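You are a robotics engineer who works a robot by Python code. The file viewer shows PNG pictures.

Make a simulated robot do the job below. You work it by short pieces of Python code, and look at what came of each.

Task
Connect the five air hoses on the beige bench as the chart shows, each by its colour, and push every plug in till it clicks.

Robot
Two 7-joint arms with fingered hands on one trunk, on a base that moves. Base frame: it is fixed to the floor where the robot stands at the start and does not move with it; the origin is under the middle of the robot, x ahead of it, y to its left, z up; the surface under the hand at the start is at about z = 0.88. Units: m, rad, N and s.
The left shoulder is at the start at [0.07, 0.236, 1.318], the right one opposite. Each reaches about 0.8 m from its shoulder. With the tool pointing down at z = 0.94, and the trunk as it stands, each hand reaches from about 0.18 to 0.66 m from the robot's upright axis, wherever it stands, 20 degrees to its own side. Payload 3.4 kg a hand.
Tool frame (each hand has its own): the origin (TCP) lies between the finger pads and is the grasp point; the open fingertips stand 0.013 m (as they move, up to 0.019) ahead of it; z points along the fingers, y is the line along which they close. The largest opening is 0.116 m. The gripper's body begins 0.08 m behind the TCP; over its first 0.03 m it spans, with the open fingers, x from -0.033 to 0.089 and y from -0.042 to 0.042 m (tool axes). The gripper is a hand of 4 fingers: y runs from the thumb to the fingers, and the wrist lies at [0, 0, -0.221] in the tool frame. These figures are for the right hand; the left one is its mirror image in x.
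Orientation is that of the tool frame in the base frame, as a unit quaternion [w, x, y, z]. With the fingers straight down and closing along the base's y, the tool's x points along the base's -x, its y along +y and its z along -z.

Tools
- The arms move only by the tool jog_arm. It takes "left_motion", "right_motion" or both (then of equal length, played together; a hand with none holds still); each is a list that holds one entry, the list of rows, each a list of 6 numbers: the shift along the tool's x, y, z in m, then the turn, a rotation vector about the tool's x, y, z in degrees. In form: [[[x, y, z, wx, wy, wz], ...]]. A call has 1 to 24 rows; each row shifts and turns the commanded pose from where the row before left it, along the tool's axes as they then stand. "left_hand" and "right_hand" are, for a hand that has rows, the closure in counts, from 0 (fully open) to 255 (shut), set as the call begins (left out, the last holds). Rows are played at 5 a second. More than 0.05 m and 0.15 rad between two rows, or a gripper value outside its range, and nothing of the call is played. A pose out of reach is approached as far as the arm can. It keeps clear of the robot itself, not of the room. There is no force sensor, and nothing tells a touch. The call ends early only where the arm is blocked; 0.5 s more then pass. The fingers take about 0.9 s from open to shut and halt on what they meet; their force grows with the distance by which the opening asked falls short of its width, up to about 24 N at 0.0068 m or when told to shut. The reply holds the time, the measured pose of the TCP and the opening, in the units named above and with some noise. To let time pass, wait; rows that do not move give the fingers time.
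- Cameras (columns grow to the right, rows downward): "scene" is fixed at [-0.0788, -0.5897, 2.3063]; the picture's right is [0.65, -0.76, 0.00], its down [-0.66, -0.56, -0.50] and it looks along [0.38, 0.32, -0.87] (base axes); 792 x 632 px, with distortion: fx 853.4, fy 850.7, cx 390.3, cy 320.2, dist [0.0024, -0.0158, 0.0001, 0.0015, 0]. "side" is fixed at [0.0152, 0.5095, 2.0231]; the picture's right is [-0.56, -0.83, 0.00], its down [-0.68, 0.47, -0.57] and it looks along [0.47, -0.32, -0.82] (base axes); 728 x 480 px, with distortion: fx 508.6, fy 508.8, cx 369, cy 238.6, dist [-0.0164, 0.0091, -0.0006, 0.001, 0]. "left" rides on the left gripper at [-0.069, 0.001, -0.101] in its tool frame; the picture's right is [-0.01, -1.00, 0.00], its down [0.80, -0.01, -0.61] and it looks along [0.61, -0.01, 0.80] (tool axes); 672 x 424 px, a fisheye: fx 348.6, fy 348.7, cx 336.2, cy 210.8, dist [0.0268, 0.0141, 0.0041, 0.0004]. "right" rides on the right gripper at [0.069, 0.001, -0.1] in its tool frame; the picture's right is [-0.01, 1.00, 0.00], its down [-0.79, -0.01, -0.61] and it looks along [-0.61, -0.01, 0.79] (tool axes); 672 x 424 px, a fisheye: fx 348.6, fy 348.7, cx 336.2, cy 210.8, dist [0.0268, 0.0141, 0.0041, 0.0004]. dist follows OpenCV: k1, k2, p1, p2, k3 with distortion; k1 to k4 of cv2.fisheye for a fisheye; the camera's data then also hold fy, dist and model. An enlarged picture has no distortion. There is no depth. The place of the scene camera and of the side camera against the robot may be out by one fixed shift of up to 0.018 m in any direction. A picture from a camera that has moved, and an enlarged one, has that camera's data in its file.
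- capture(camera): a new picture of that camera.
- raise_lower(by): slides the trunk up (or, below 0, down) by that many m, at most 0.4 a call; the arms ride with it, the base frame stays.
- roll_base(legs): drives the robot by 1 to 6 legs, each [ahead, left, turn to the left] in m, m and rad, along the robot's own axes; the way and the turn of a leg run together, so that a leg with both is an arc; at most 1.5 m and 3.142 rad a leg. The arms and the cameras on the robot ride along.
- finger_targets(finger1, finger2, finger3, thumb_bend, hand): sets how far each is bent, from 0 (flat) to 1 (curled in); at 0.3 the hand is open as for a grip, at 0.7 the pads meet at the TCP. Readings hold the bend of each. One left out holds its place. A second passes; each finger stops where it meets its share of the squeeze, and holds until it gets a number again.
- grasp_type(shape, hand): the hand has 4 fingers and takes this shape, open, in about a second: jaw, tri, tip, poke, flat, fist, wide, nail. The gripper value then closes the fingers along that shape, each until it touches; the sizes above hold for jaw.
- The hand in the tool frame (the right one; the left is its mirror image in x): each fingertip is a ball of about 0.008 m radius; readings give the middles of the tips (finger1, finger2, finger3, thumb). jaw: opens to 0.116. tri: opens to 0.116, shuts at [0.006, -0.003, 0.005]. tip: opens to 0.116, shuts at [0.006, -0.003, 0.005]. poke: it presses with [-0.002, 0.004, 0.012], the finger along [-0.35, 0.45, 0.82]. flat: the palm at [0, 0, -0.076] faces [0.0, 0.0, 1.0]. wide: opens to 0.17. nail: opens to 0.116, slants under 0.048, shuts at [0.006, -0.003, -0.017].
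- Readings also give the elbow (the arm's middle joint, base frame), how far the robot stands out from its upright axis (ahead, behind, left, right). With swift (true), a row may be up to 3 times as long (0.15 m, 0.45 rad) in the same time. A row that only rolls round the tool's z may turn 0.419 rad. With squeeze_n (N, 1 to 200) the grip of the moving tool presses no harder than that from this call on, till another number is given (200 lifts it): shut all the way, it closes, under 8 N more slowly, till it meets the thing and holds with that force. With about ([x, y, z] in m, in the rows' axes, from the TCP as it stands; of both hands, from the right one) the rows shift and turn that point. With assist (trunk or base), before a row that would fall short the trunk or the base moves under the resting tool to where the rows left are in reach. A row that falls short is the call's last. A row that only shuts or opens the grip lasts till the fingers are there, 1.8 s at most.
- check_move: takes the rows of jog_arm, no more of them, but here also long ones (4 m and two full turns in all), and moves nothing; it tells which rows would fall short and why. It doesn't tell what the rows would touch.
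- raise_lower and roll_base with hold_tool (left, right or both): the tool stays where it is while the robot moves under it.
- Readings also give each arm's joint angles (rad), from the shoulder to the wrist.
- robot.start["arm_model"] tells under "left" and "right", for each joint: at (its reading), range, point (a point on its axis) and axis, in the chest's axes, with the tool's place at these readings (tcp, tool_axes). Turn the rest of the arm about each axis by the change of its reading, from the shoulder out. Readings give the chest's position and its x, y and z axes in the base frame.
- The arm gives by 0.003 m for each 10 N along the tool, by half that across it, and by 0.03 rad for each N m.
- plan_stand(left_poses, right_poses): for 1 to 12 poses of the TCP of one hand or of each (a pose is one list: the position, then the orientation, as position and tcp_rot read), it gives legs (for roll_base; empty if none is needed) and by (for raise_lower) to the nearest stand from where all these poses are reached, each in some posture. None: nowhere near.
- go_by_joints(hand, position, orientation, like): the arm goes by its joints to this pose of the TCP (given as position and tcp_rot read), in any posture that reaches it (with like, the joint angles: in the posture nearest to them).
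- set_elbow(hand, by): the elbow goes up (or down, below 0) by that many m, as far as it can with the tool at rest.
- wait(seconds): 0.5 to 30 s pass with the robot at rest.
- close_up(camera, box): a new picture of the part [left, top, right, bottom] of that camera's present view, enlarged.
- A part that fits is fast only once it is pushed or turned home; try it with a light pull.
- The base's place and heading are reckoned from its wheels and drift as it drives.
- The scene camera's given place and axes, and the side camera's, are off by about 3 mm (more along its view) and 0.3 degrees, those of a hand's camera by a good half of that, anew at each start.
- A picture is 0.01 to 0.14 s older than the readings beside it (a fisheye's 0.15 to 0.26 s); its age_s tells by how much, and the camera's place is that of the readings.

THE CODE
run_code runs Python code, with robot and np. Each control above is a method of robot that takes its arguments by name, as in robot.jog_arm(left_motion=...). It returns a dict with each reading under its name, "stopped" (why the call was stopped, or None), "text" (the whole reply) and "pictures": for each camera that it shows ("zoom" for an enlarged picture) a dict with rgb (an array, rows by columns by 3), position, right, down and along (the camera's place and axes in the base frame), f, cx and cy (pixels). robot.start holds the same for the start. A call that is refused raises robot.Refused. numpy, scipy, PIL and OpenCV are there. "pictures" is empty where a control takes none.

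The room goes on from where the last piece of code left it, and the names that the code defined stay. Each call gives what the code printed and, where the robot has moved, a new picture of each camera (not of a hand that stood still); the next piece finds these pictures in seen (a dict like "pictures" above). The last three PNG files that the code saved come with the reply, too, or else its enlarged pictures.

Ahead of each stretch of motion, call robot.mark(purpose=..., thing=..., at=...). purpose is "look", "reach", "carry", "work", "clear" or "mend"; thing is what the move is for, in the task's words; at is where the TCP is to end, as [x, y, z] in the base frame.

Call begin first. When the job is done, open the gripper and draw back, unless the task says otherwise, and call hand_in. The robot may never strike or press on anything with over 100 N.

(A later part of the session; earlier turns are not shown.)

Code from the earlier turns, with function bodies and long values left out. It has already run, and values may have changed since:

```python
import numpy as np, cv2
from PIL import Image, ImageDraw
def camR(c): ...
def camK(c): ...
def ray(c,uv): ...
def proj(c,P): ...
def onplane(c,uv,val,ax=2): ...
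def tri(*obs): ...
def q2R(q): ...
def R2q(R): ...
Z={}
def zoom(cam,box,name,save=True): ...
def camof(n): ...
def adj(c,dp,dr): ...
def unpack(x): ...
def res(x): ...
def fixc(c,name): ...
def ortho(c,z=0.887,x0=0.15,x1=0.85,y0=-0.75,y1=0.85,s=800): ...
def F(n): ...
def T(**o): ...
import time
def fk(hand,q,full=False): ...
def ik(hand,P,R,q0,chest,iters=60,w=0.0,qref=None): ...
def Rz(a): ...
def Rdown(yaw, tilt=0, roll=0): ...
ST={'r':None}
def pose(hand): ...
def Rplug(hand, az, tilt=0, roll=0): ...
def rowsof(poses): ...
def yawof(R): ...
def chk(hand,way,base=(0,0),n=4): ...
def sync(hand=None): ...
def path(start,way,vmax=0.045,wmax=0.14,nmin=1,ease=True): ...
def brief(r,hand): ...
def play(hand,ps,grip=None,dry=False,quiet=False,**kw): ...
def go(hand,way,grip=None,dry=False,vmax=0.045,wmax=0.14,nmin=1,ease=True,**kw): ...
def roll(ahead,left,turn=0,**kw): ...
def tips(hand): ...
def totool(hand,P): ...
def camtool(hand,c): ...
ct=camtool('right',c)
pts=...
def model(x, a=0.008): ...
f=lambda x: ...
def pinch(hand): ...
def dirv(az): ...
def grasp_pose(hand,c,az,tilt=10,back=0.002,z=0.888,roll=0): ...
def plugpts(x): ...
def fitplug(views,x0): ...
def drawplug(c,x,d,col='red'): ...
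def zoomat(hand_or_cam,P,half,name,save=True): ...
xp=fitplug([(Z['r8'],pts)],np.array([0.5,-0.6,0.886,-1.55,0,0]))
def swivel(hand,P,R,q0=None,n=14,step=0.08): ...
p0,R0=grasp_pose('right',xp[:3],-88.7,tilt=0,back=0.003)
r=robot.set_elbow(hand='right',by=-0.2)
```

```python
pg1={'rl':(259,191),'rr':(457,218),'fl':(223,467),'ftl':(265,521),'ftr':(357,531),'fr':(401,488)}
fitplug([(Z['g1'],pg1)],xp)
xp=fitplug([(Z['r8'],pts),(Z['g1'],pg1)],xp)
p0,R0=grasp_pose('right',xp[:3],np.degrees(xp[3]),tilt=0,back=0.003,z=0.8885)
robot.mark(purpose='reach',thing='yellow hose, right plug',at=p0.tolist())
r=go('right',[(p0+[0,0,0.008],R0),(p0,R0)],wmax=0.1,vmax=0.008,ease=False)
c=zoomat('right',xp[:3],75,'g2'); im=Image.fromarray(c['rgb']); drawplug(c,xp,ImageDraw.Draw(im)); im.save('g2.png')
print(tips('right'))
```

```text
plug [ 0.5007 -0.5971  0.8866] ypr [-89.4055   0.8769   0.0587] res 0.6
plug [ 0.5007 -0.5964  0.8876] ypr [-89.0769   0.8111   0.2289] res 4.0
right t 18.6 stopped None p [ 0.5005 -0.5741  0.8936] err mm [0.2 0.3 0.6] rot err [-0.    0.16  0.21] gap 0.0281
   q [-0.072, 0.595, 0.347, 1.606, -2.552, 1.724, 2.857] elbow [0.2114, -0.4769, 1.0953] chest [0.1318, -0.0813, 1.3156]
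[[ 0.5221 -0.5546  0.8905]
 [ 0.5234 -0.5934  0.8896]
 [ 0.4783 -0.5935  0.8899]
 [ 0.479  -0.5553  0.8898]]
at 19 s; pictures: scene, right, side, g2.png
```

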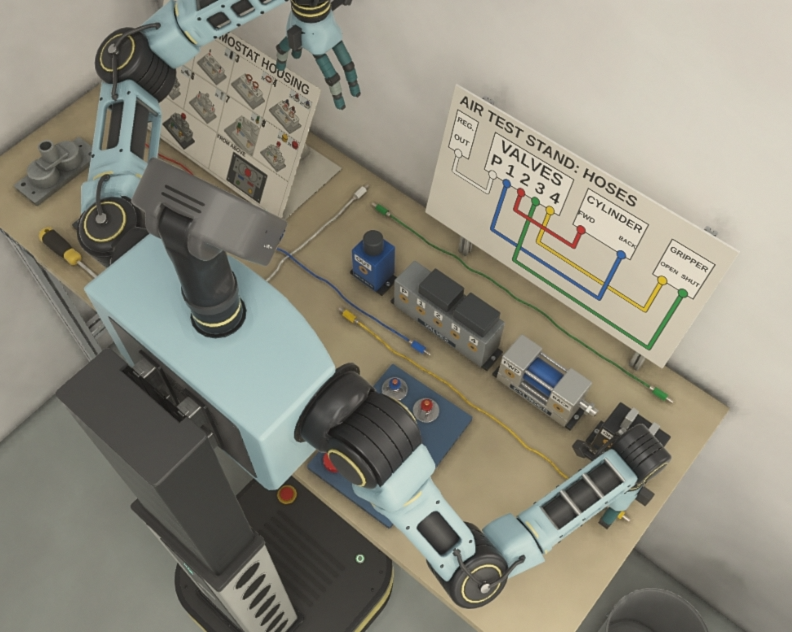

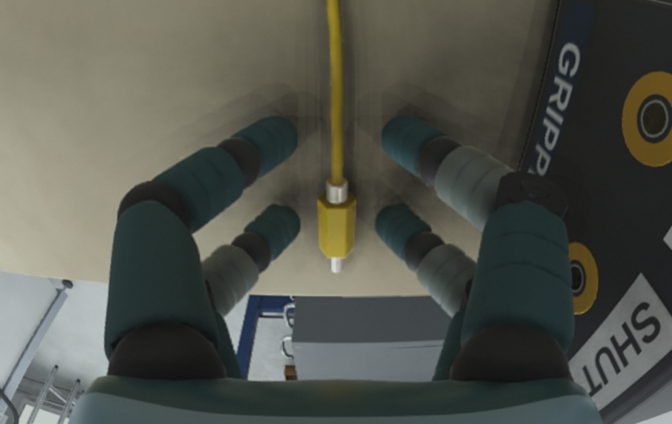

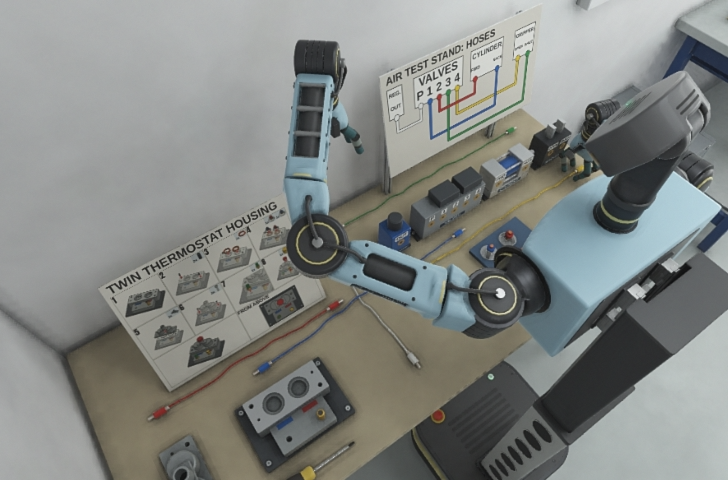

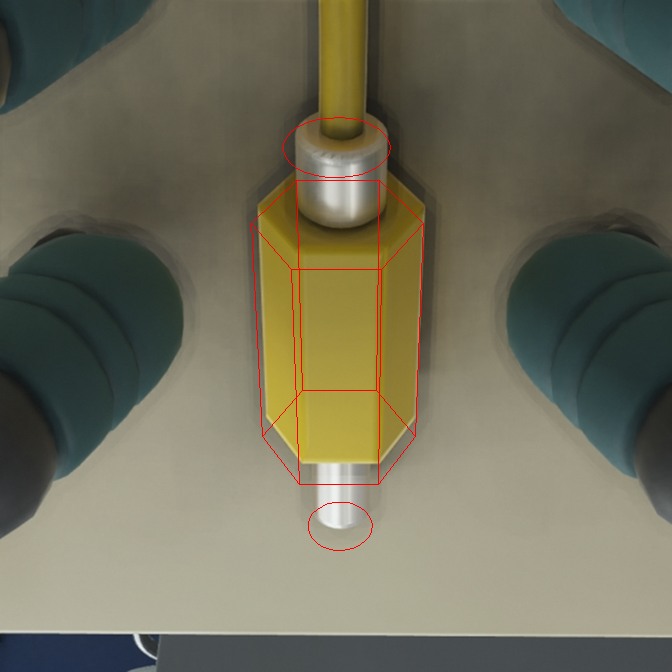

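```python
pg2={'rl':(258,204),'rr':(425,205),'fl':(266,418),'ftl':(302,464),'ftr':(380,463),'fr':(416,420)}
x2=fitplug([(Z['g2'],pg2)],xp); print('in tool',totool('right',x2[:3]))
print([ (robot.capture(camera='right')['pictures']['right']['position']) for i in range(4)])
print(camtool('right',Z['g2'])['position'])
zoom('right',[225,170,325,270],'g3')
```

```text
plug [ 0.501  -0.5977  0.8834] ypr [-89.4866  -1.0375   0.247 ] res 1.3
in tool [-0.0236  0.      0.0102]
[array([ 0.5002, -0.5062,  0.994 ]), array([ 0.5002, -0.5062,  0.994 ]), array([ 0.5002, -0.5062,  0.994 ]), array([ 0.5002, -0.5062,  0.994 ])]
[ 0.0679  0.0008 -0.1004]
at 19 s; pictures: g3.png
```

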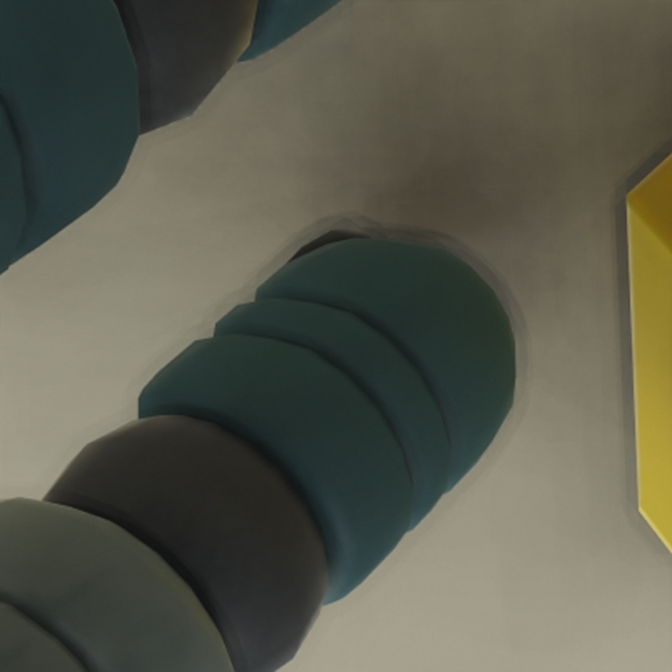

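```python
p1=p0+[0,-0.0005,-0.0035]
r=go('right',[(p1,R0)],ease=False)
c=zoomat('right',x2[:3],75,'g2'); im=Image.fromarray(c['rgb']); drawplug(c,x2,ImageDraw.Draw(im)); im.save('g2.png')
print(tips('right'),r['right_fingertips'])
```

```text
right t 19.4 stopped None p [ 0.5004 -0.574   0.8936] err mm [0.1 0.9 4.1] rot err [-0.16 -0.49  0.05] gap 0.0281
   q [-0.077, 0.593, 0.351, 1.607, -2.552, 1.712, 2.855] elbow [0.2089, -0.4779, 1.0934] chest [0.1305, -0.08, 1.3167]
[[ 0.5224 -0.5543  0.8889]
 [ 0.523  -0.5928  0.8887]
 [ 0.4782 -0.5934  0.8897]
 [ 0.479  -0.5552  0.8895]] [[0.0193, 0.0223, 0.0048], [-0.0192, 0.0222, 0.0051], [-0.019, -0.0226, 0.0038], [0.0192, -0.0211, 0.0039]]
at 19 s; pictures: scene, side, g2.png
```

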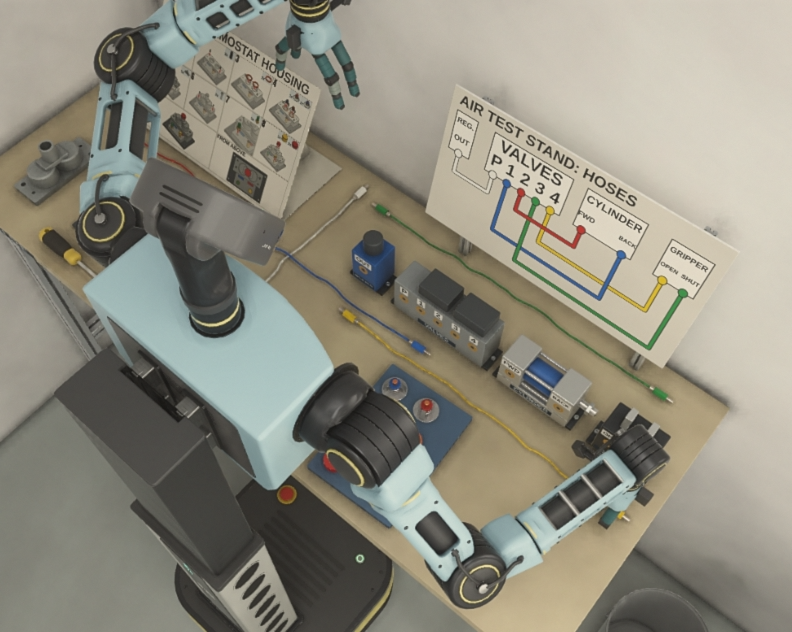

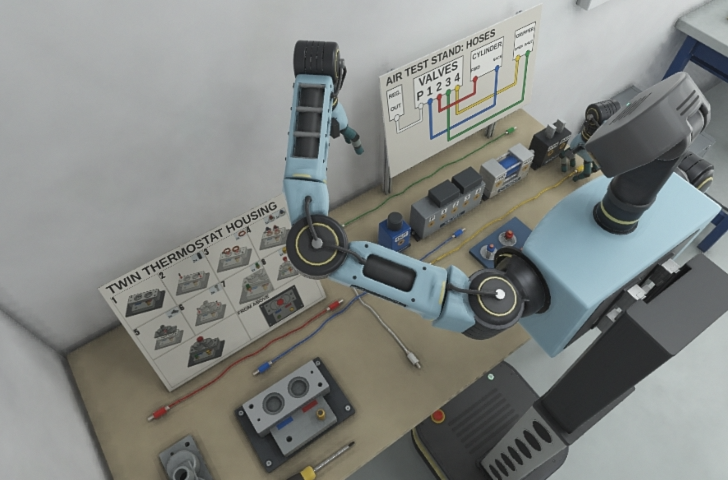

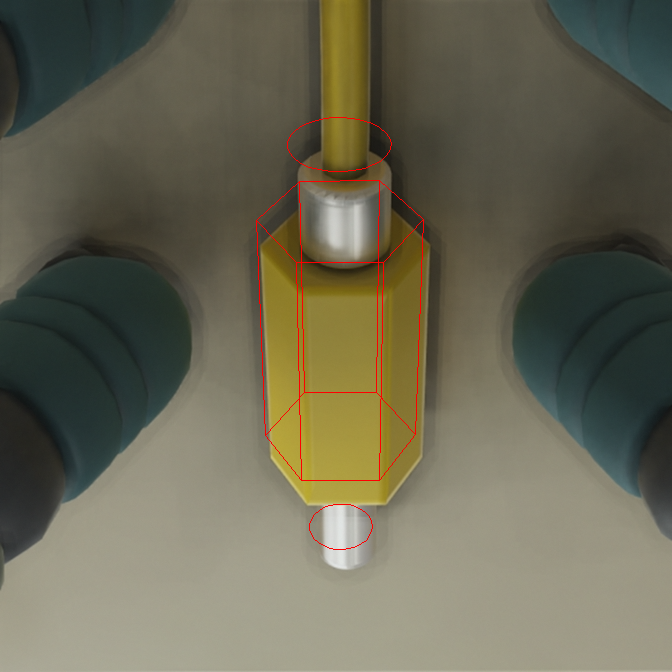

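```python
r=go('right',[(p0+[0,0,0.0007],R0)],ease=False)
r=robot.finger_targets(finger2=0.70,finger3=0.70,hand='right'); ST['r']=r; brief(r,'right'); print(r['right_fingertips'],r['right_bend'])
time.sleep(0.4)
rr=robot.capture(camera='right'); print(rr.get('clock'),rr['pictures']['right']['age_s'],list(rr.keys()))
c=zoomat('right',xp[:3],75,'g2'); im=Image.fromarray(c['rgb']); drawplug(c,xp,ImageDraw.Draw(im)); im.save('g2o.png')
```

```text
right t 20.3 stopped None p [ 0.5012 -0.5749  0.8942] err mm [ 0.9 -0.5  0.5] rot err [-0.08 -0.08  0.05] gap 0.0311
   q [-0.077, 0.595, 0.351, 1.611, -2.55, 1.723, 2.857] elbow [0.2089, -0.4779, 1.0934] chest [0.1318, -0.0818, 1.3163]
right t 21.5 stopped None p [ 0.5002 -0.5753  0.8963] err mm [-0.1 -0.9  2.6] rot err [-0.24 -0.25  0.05] gap 0.0292
   q [-0.079, 0.597, 0.353, 1.618, -2.55, 1.723, 2.859] elbow [0.2085, -0.4803, 1.0938] chest [0.1315, -0.0804, 1.3166]
[[0.0197, 0.023, 0.0051], [-0.0191, 0.0156, 0.0083], [-0.0191, -0.0097, 0.0055], [0.0192, -0.0225, 0.0045]] [0.6, 0.64, 0.68, 0.6]
None 0.21 ['stopped', 'text', 'taken', 'pictures']
at 22 s; pictures: scene, right, side, g2.png, g2o.png
```

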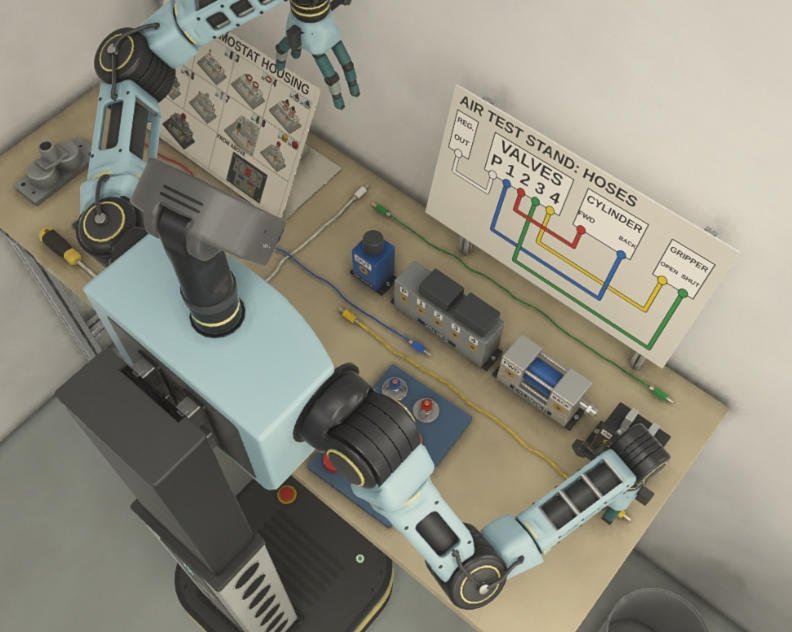

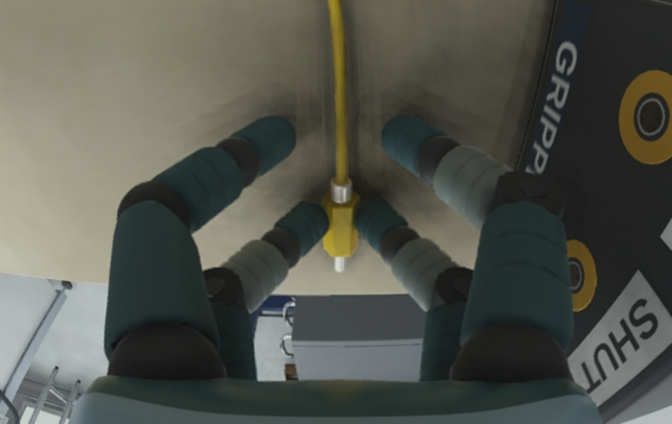

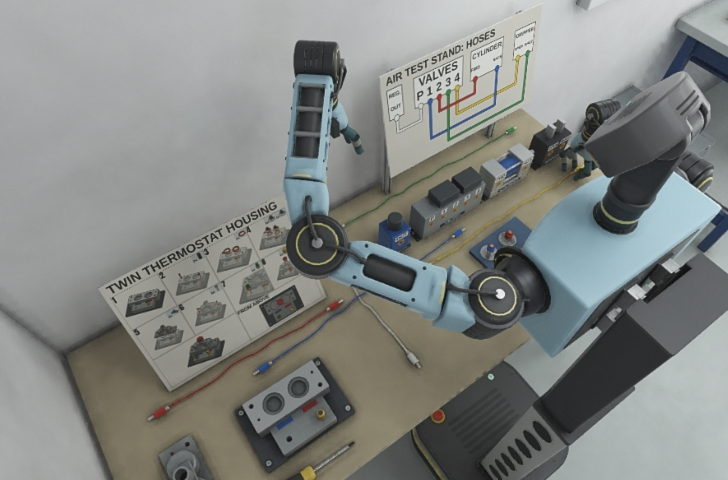

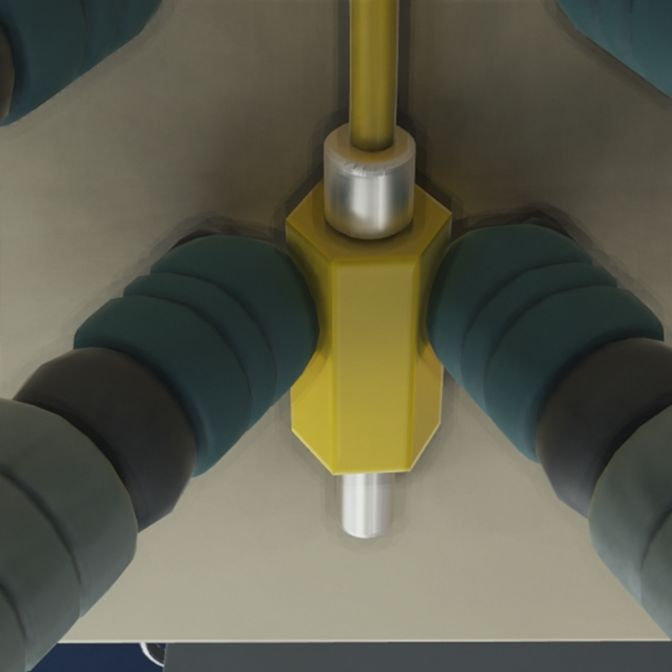

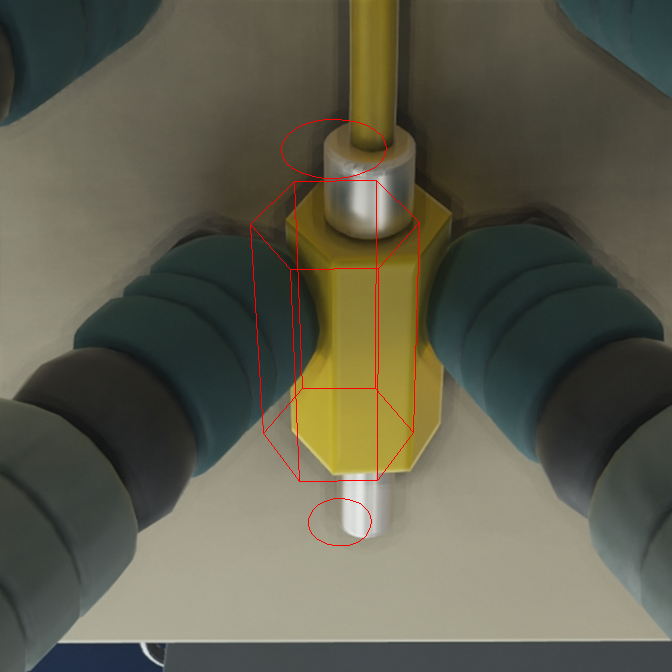

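```python
robot.mark(purpose='carry',thing='yellow hose, right plug to GRIPPER OPEN',at=[0.52,-0.524,0.943])
r=go('right',[(p0+[0,0,0.024],R0)],vmax=0.008,ease=False); print(r['right_fingertips'],r['right_bend'])
time.sleep(0.5)
c=zoom('right',[265,150,415,300],'g2')
zoom('scene',[590,480,660,550],'g3')
```

```text
right t 22.9 stopped None p [ 0.5004 -0.5744  0.9171] err mm [0.1 0.  0.1] rot err [0.08 0.08 0.13] gap 0.0292
   q [-0.077, 0.614, 0.375, 1.665, -2.529, 1.785, 2.873] elbow [0.2093, -0.4816, 1.0996] chest [0.1321, -0.0813, 1.317]
[[0.0197, 0.023, 0.0051], [-0.0189, 0.007, 0.0059], [-0.0191, -0.0086, 0.0053], [0.0192, -0.0225, 0.0045]] [0.6, 0.7, 0.69, 0.6]
at 23 s; pictures: scene, right, side, g2.png, g3.png
```

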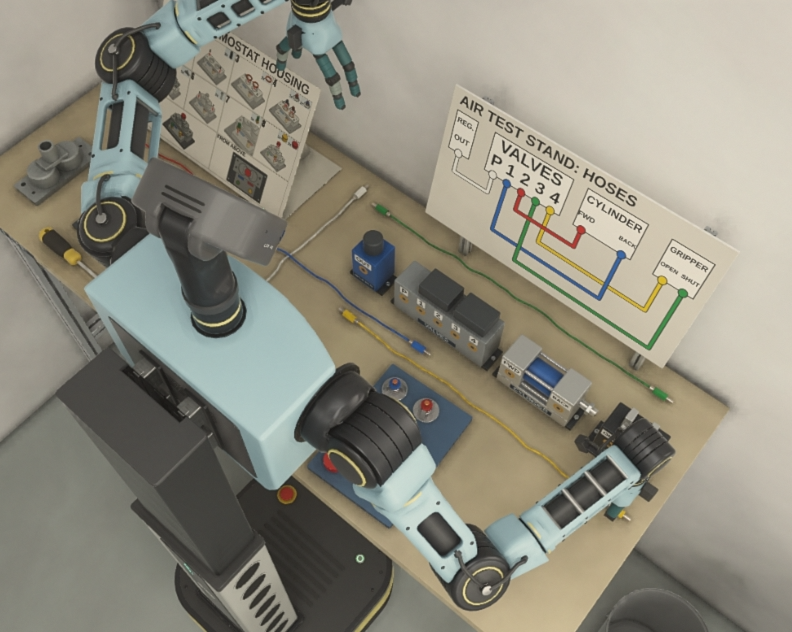

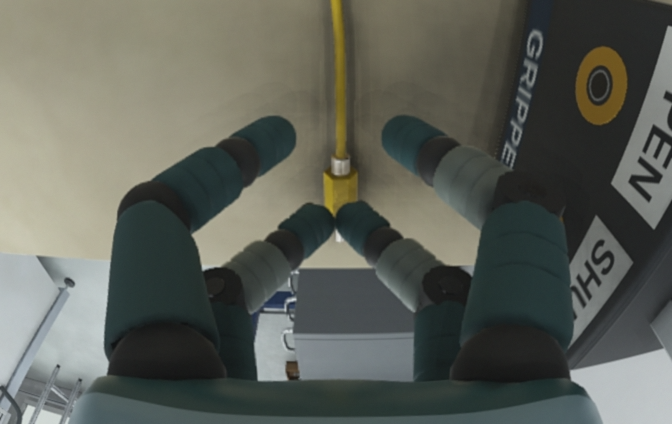

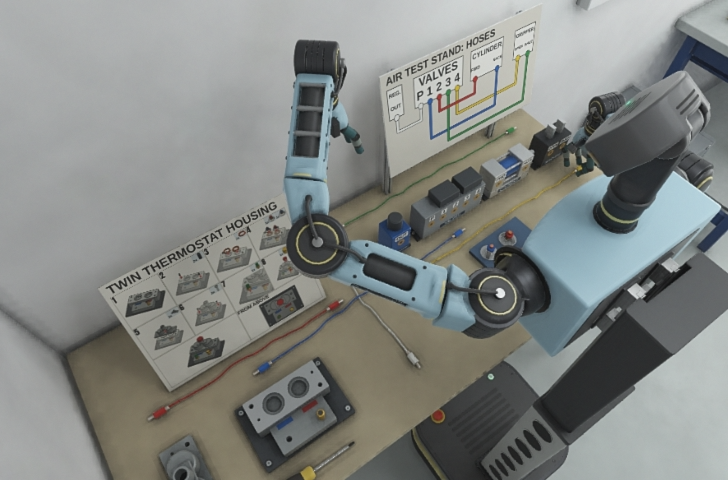

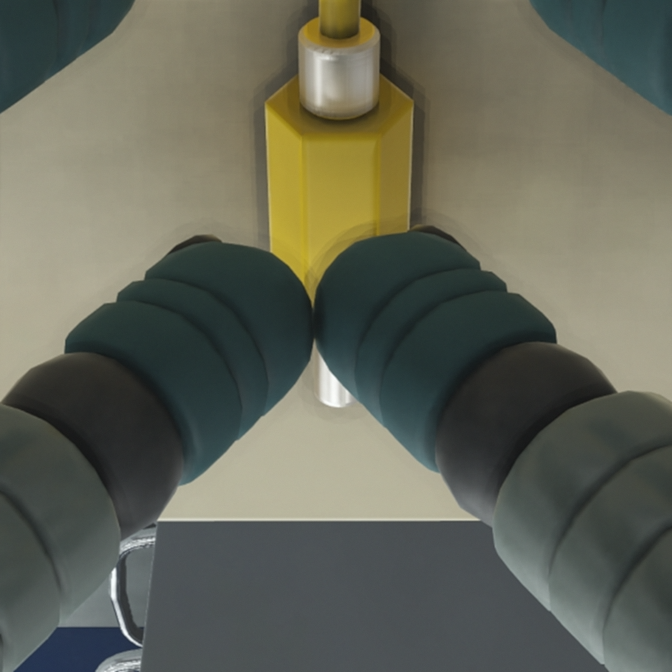

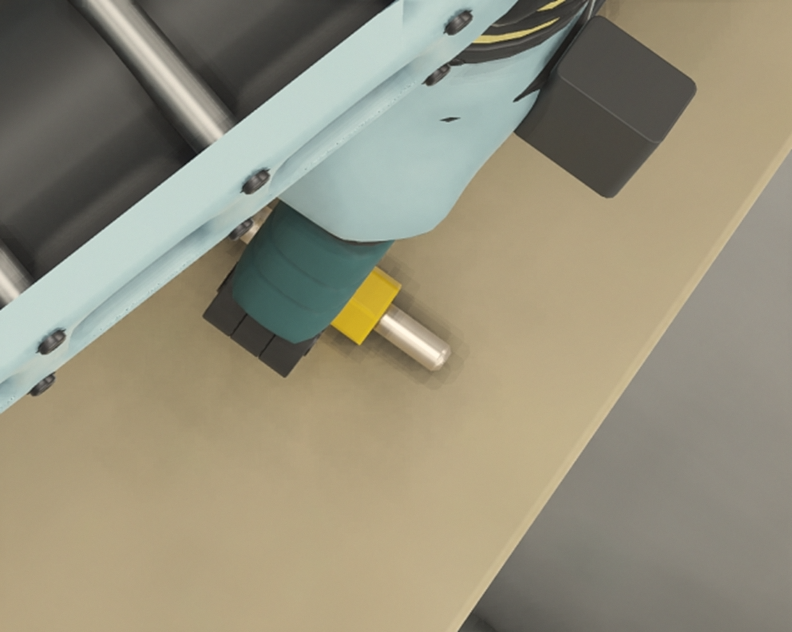

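```python
ph=np.array([0.5011,-0.6042,0.9548]); Rh=q2R([0.0,0.589,0.808,0.001])
cs=dict(F('sd2')); cs=fixc(Z['h1'],'side'); cs['position']=(cs['position']-ph)@Rh
for k in ['right','down','along']: cs[k]=np.array(cs[k])@Rh
print('nail knuckle cap',tri((ct,(598,220)),(cs,(225,215))))
print('nail tip',tri((ct,(413,169)),(cs,(273,277))))
print('plain knuckle cap',tri((ct,(535,190)),(cs,(240,238))))
for x in [0.019,0.025,0.03]: print(x,onplane(ct,(598,220),x,0),onplane(ct,(634,232),x,0),onplane(ct,(52,240),x,0))
import glob; print(sorted(glob.glob('/workdir/runs/start0/*'))[:80])
```

```text
nail knuckle cap (array([ 0.0236,  0.0616, -0.0478]), [0.0, 0.0])
nail tip (array([ 0.0168,  0.0223, -0.0152]), [0.0003, 0.0003])
plain knuckle cap (array([ 0.0248,  0.0479, -0.0379]), [0.0001, 0.0001])
0.019 [ 0.019   0.068  -0.0423] [ 0.019   0.0777 -0.0475] [ 0.019  -0.0705 -0.0491]
0.025 [ 0.025   0.0596 -0.0496] [ 0.025   0.068  -0.0541] [ 0.025  -0.0615 -0.0556]
0.03 [ 0.03    0.0525 -0.0556] [ 0.03    0.0599 -0.0597] [ 0.03   -0.0539 -0.0609]
['/workdir/runs/start0/a.png', '/workdir/runs/start0/b.png', '/workdir/runs/start0/c.png', '/workdir/runs/start0/g1.png', '/workdir/runs/start0/g2.png', '/workdir/runs/start0/g2o.png', '/workdir/runs/start0/g3.png', '/workdir/runs/start0/h1.png', '/workdir/runs/start0/h2.png', '/workdir/runs/start0/l1.png', '/workdir/runs/start0/l2.png', '/workdir/runs/start0/l3.png', '/workdir/runs/start0/now.json', '/workdir/runs/start0/o1.png', '/workdir/runs/start0/o2.png', '/workdir/runs/start0/pics', '/workdir/runs/start0/printed.txt', '/workdir/runs/start0/r1.png', '/workdir/runs/start0/r10.png', '/workdir/runs/start0/r11.png', '/workdir/runs/start0/r2.png', '/workdir/runs/start0/r3.png', '/workdir/runs/start0/r4.png', '/workdir/runs/start0/r5.png', '/workdir/runs/start0/r6.png',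 '/workdir/runs/start0/r7.png', '/workdir/runs/start0/r8.png', '/workdir/runs/start0/r9.png', '/workdir/runs/start0/sc1.png', '/workdir/runs/start0/sc3.png', '/workdir/runs/start0/sc4.png', '/workdir/runs/start0/sc6.png', '/workdir/runs/start0/sc7.png', '/workdir/runs/start0/sc8.png', '/workdir/runs/start0/sd1.png', '/workdir/runs/start0/sd2.png', '/workdir/runs/start0/sd3.png', '/workdir/runs/start0/sd4.png', '/workdir/runs/start0/sd5.png', '/workdir/runs/start0/sd6.png', '/workdir/runs/start0/sd7.png']
at 23 s; pictures: none, as the robot has not moved
```

```python
def pinch(hand): return np.array([-0.019 if hand=='right' else 0.019,0,-0.0178])
robot.mark(purpose='mend',thing='yellow hose, right plug',at=[0.4995,-0.575,0.872])
r=go('right',[(np.array([0.498,-0.5755,0.905]),R0)],grip=203,nmin=4,ease=False); print(r['right_shape'],r['right_fingertips'],r['right_bend'])
time.sleep(0.5)
c=zoom('right',[265,130,415,280],'g2')
```

```text
right t 24.3 stopped None p [ 0.4992 -0.5758  0.905 ] err mm [ 1.2 -0.3  0. ] rot err [0.08 0.08 0.13] gap 0.0237
   q [-0.084, 0.606, 0.367, 1.639, -2.536, 1.751, 2.864] elbow [0.2096, -0.4832, 1.0963] chest [0.132, -0.0813, 1.317]
nail [[0.0181, 0.0187, -0.0185], [-0.0192, 0.019, -0.0179], [-0.0191, -0.0199, -0.0176], [0.0189, -0.019, -0.0181]] [0.68, 0.68, 0.67, 0.48]
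at 24 s; pictures: scene, right, side, g2.png
```

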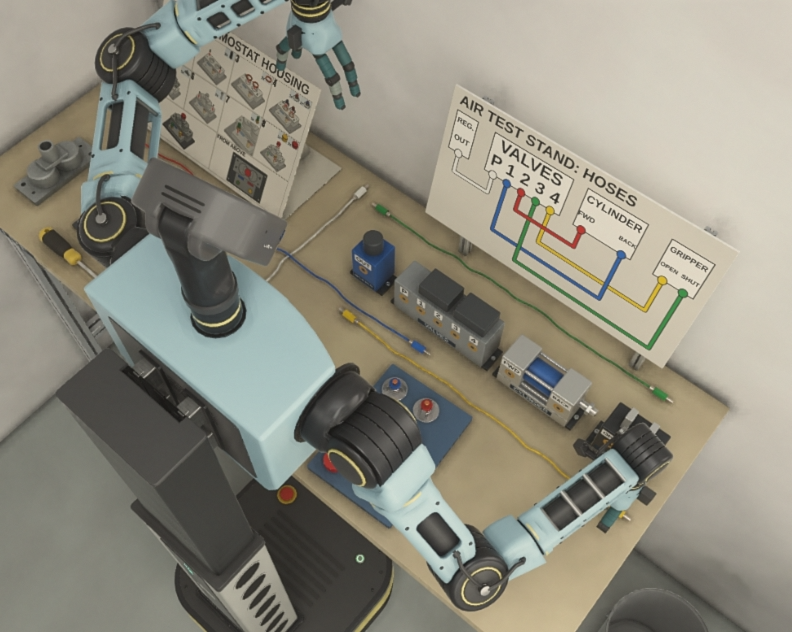

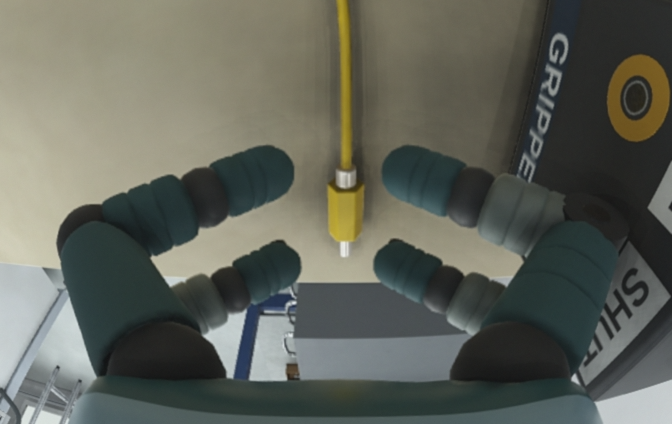

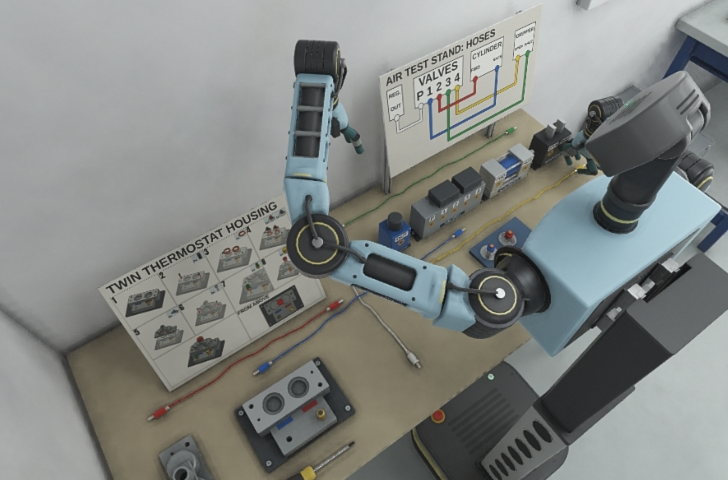

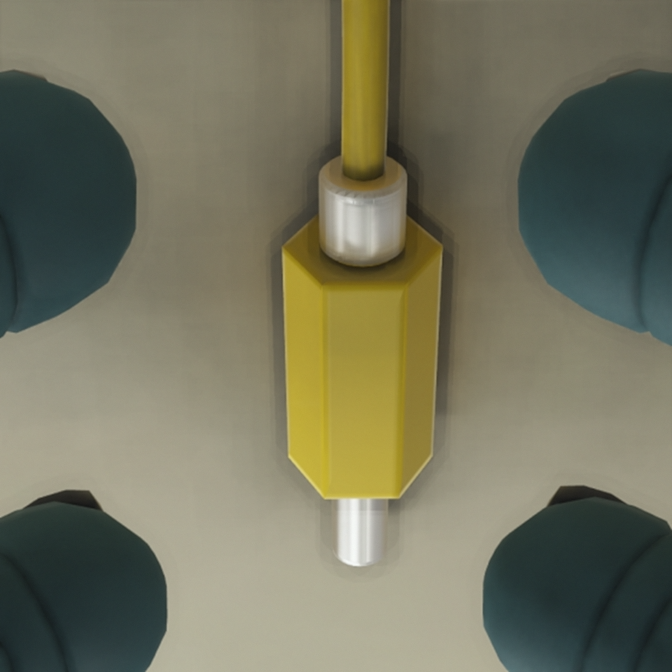

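```python
pg={'rl':(283,249),'rr':(442,245),'fl':(289,456),'ftl':(324,498),'ftr':(399,498),'fr':(433,456)}
x3=fitplug([(Z['g2'],pg)],xp); print('in tool',totool('right',x3[:3]))
cz=camtool('right',Z['g2'])
for x in [-0.019,-0.016,-0.013]: print(x,onplane(cz,(90,491),x,0),onplane(cz,(562,486),x,0))
zoom('right',[225,215,335,325],'g3'); zoom('side',[555,125,605,185],'g4')
```

```text
plug [ 0.5032 -0.5994  0.8847] ypr [-88.8786  -0.039    0.2057] res 1.4
in tool [-0.0237  0.0036  0.0203]
-0.019 [-0.019  -0.0201 -0.0042] [-0.019   0.0199 -0.0041]
-0.016 [-0.016  -0.0194 -0.0075] [-0.016   0.0192 -0.0074]
-0.013 [-0.013  -0.0187 -0.0108] [-0.013   0.0185 -0.0107]
at 24 s; pictures: g3.png, g4.png
```

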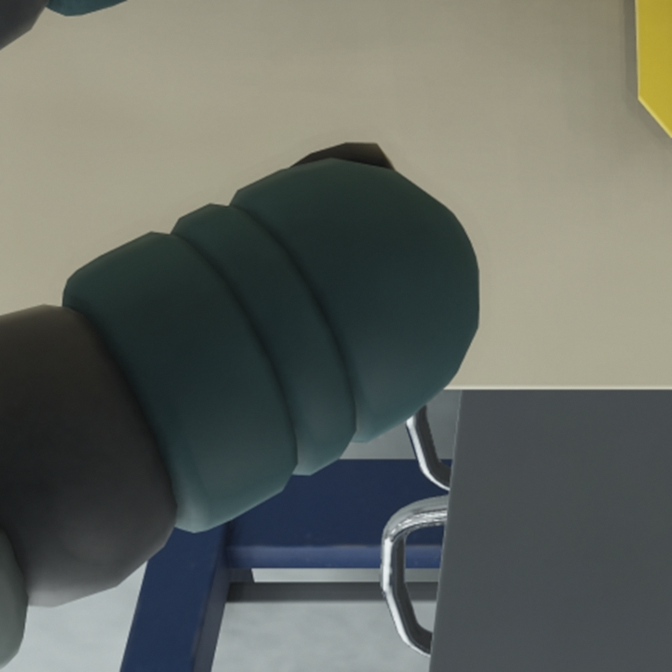

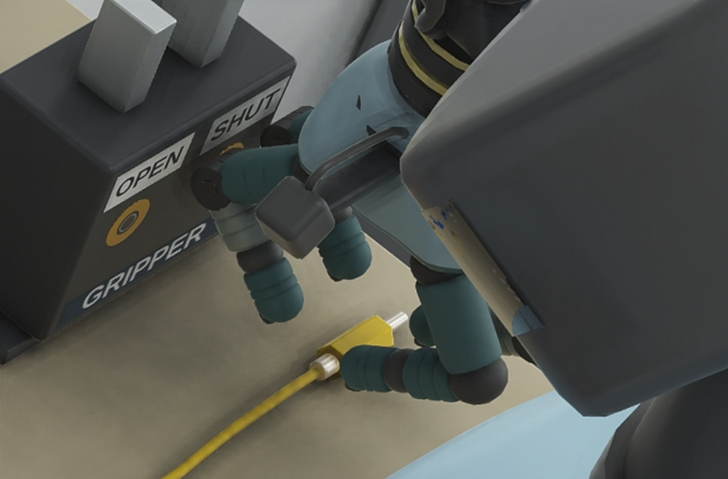

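```python
pg=np.array([0.5003,-0.5765,0.8708])
r=go('right',[(pg+[0,0,0.012],R0),(pg,R0)],vmax=0.012,ease=False); print(tips('right'))
time.sleep(0.4); zoom('right',[255,190,415,350],'g2')
r=robot.jog_arm(right_motion=[[[0,0,0,0,0,0]]],right_hand=255,squeeze_n=5); ST['r']=r; brief(r,'right'); print(r['right_fingertips'])
time.sleep(0.4); zoom('right',[255,190,415,350],'g3'); zoom('side',[555,130,605,190],'g4')
```

```text
right t 25.5 stopped None p [ 0.4989 -0.5763  0.8719] err mm [-1.4  0.2  1.1] rot err [0.08 0.08 0.13] gap 0.0234
   q [-0.073, 0.586, 0.325, 1.546, -2.56, 1.655, 2.841] elbow [0.2101, -0.4768, 1.0904] chest [0.1316, -0.0808, 1.3171]
[[ 0.5189 -0.5566  0.8884]
 [ 0.5186 -0.5946  0.8891]
 [ 0.4794 -0.5953  0.8892]
 [ 0.4784 -0.5573  0.8887]]
right t 26.4 stopped None p [ 0.4986 -0.5762  0.8714] err mm [-1.7  0.3  0.6] rot err [-0.08  0.08  0.13] gap 0.0044
   q [-0.077, 0.586, 0.325, 1.548, -2.562, 1.653, 2.841] elbow [0.2115, -0.4746, 1.0953] chest [0.1317, -0.0808, 1.317]
[[0.0191, 0.0094, -0.0163], [-0.0182, 0.0142, -0.0177], [-0.0187, -0.0142, -0.0179], [0.0197, -0.0081, -0.0171]]
at 26 s; pictures: scene, right, side, g2.png, g3.png, g4.png
```

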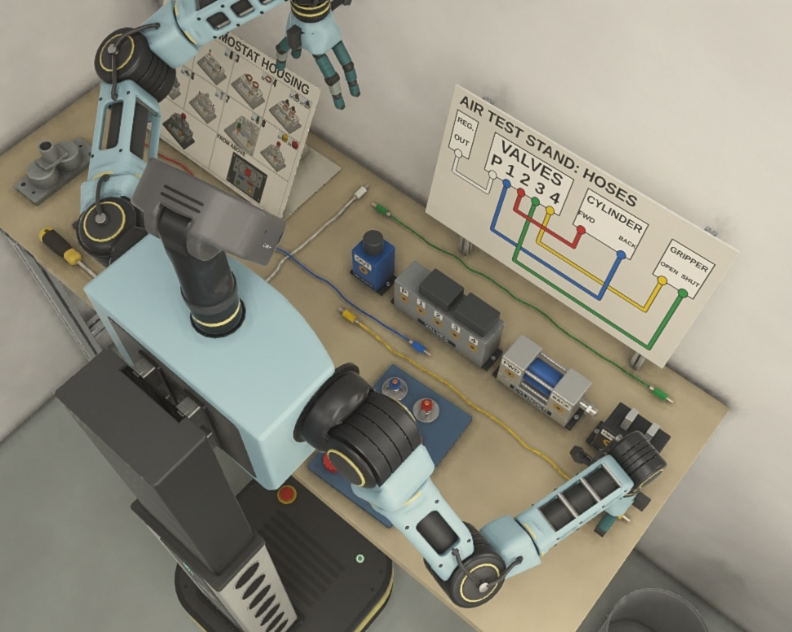

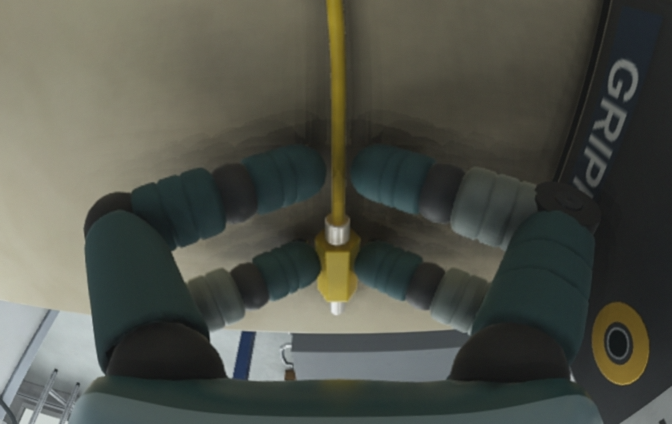

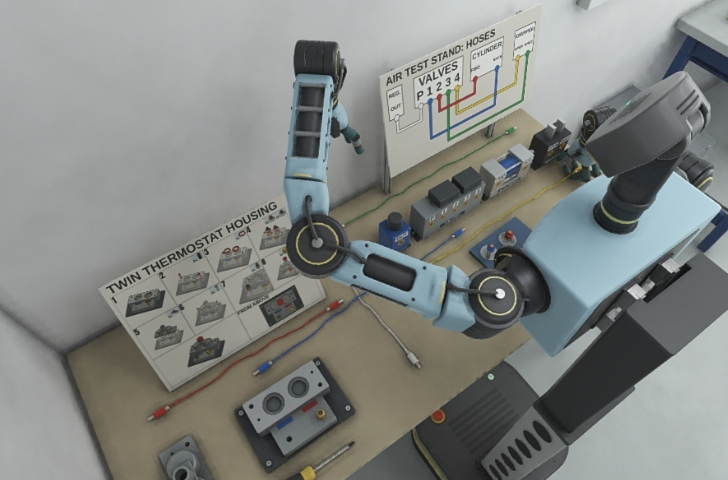

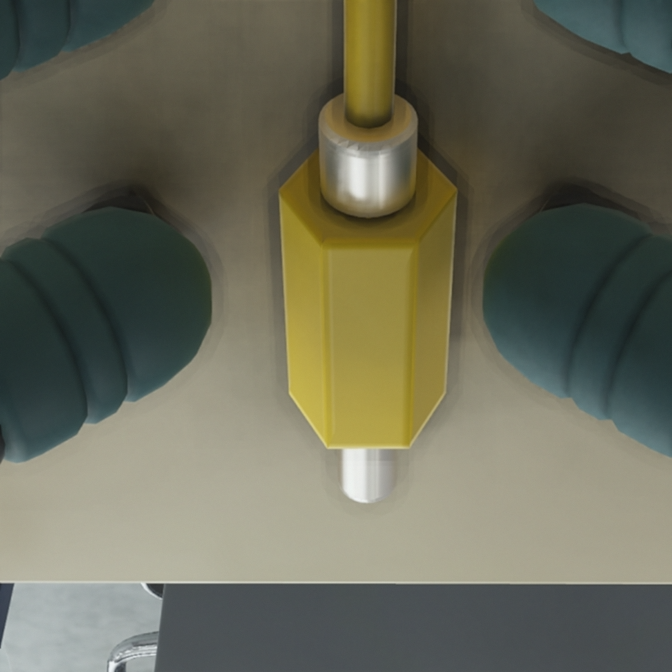

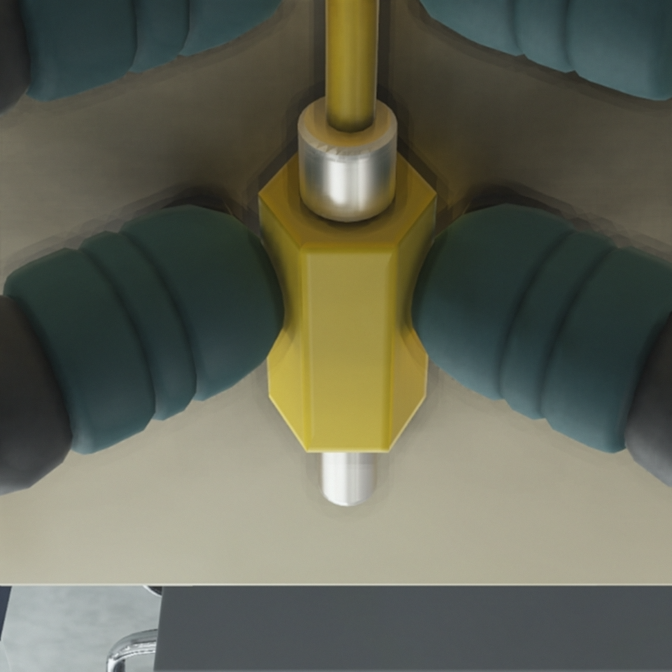

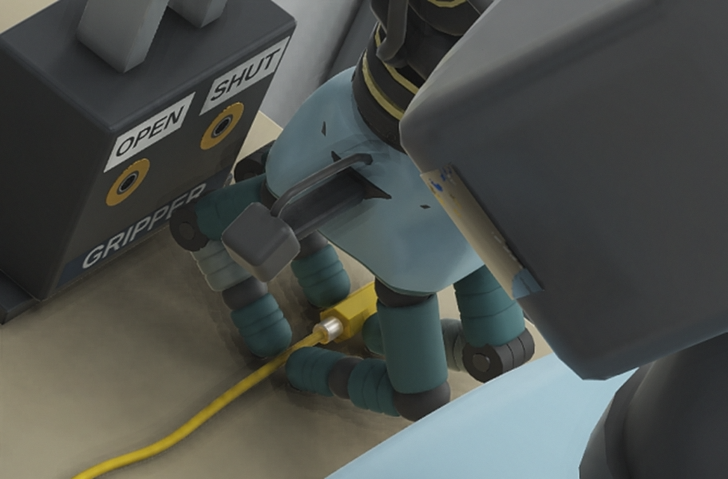

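```python
robot.mark(purpose='carry',thing='yellow hose, right plug to GRIPPER OPEN',at=[0.52,-0.524,0.922])
r=go('right',[(pg+[-0.002,0,0.032],R0)],vmax=0.008,ease=False); print(r['right_fingertips'])
time.sleep(0.5); zoom('right',[255,190,415,350],'g3'); zoom('side',[555,130,605,190],'g4')
```

```text
right t 28.0 stopped None p [ 0.498  -0.5765  0.9015] err mm [-0.3  0.  -1.3] rot err [0.08 0.08 0.13] gap 0.0007
   q [-0.086, 0.611, 0.361, 1.63, -2.532, 1.738, 2.864] elbow [0.2056, -0.4802, 1.0943] chest [0.132, -0.0813, 1.317]
[[0.0185, 0.0078, -0.0166], [-0.0185, 0.0106, -0.0189], [-0.0188, -0.0107, -0.0187], [0.0184, -0.0056, -0.0168]]
at 28 s; pictures: scene, right, side, g3.png, g4.png
```

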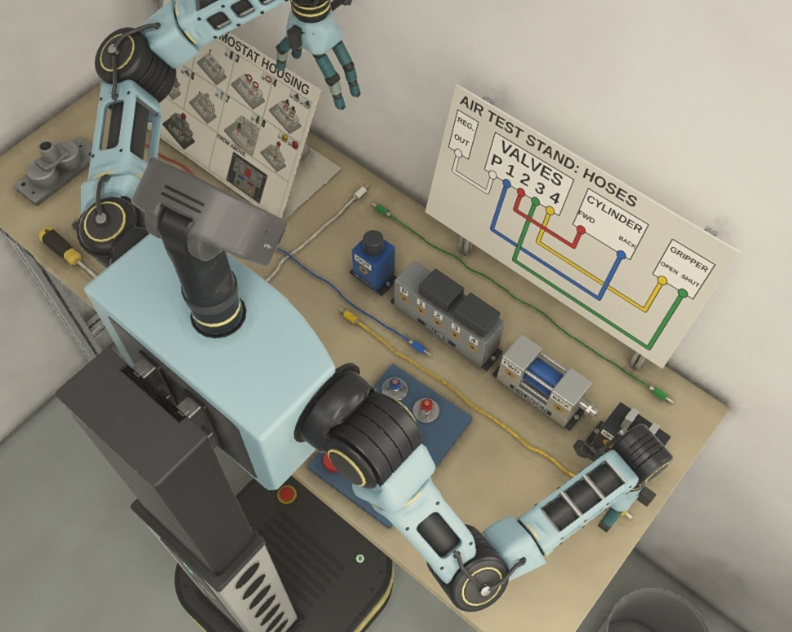

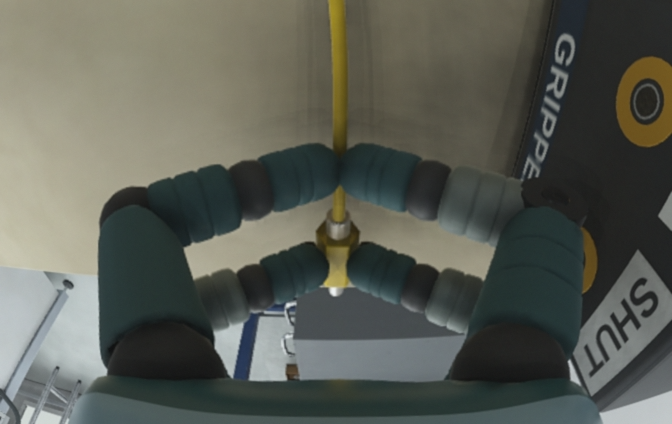

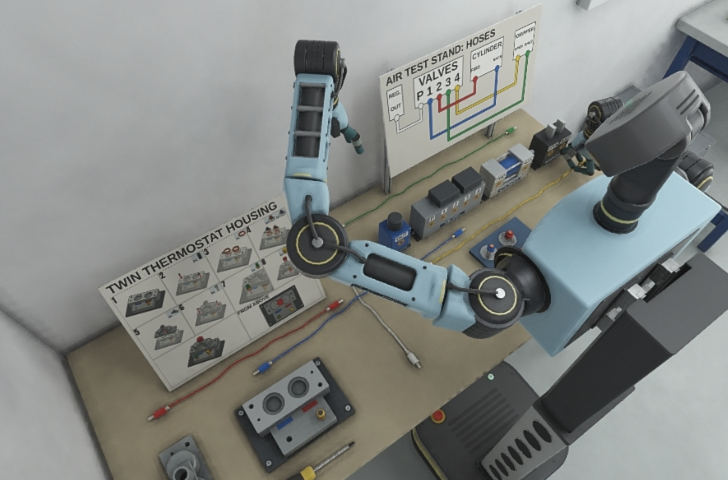

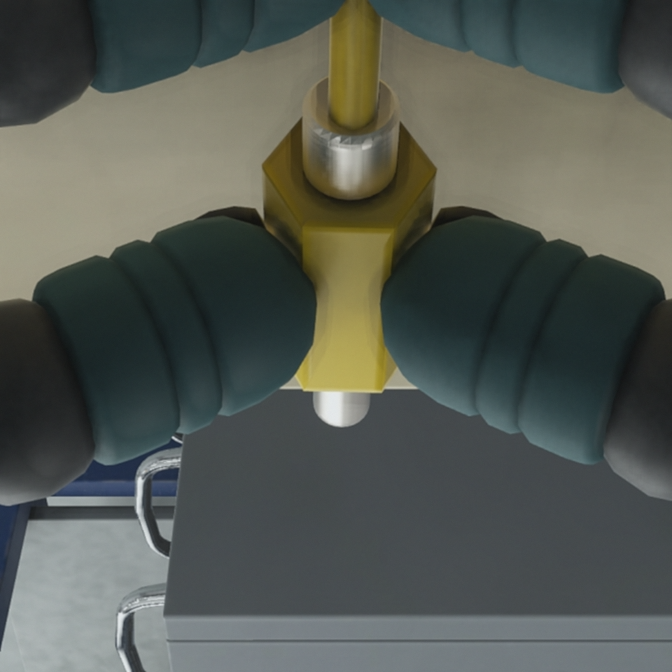

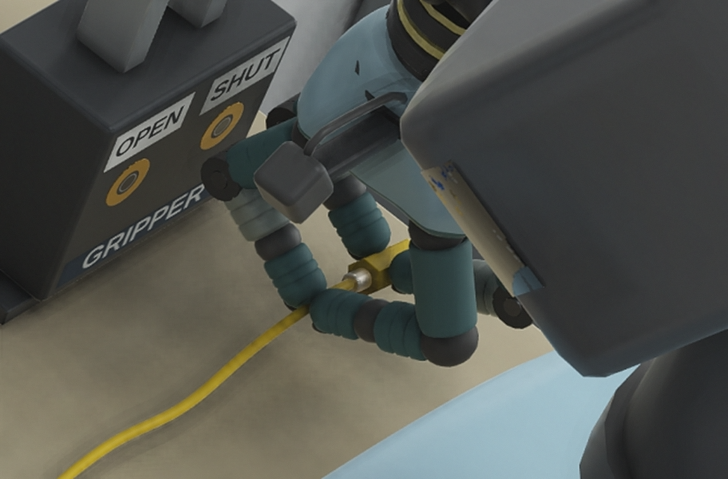

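```python
pgp={'rl':(263,167),'rr':(437,169),'rtl':(303,227),'rtr':(393,228),'ftl':(301,390),'ftr':(383,391)}
x4=fitplug([(Z['g3'],pgp)],x3+[0,0,0.03,0,0.2,0]); print('in tool',totool('right',x4[:3]),totool('right',plugpts(x4)['tip']),totool('right',plugpts(x4)['col']))
c=zoom('right',[275,200,400,325],'g5',False); im=Image.fromarray(c['rgb']); drawplug(c,x4,ImageDraw.Draw(im)); im.save('g5.png')
c=fixc(zoom('scene',[605,490,650,535],'g6',False),'scene'); im=Image.fromarray(c['rgb']); im.save('g6.png')
c=fixc(zoom('side',[565,155,595,180],'g7',False),'side'); im=Image.fromarray(c['rgb']); im.save('g7.png')
```

```text
plug [ 0.4998 -0.5977  0.9097] ypr [-90.5703   9.6708   0.3859] res 2.5
in tool [-0.0212  0.0014 -0.0082] [-0.0478  0.0007 -0.0037] [-0.0005  0.002  -0.0117]
at 28 s; pictures: g5.png, g6.png, g7.png
```

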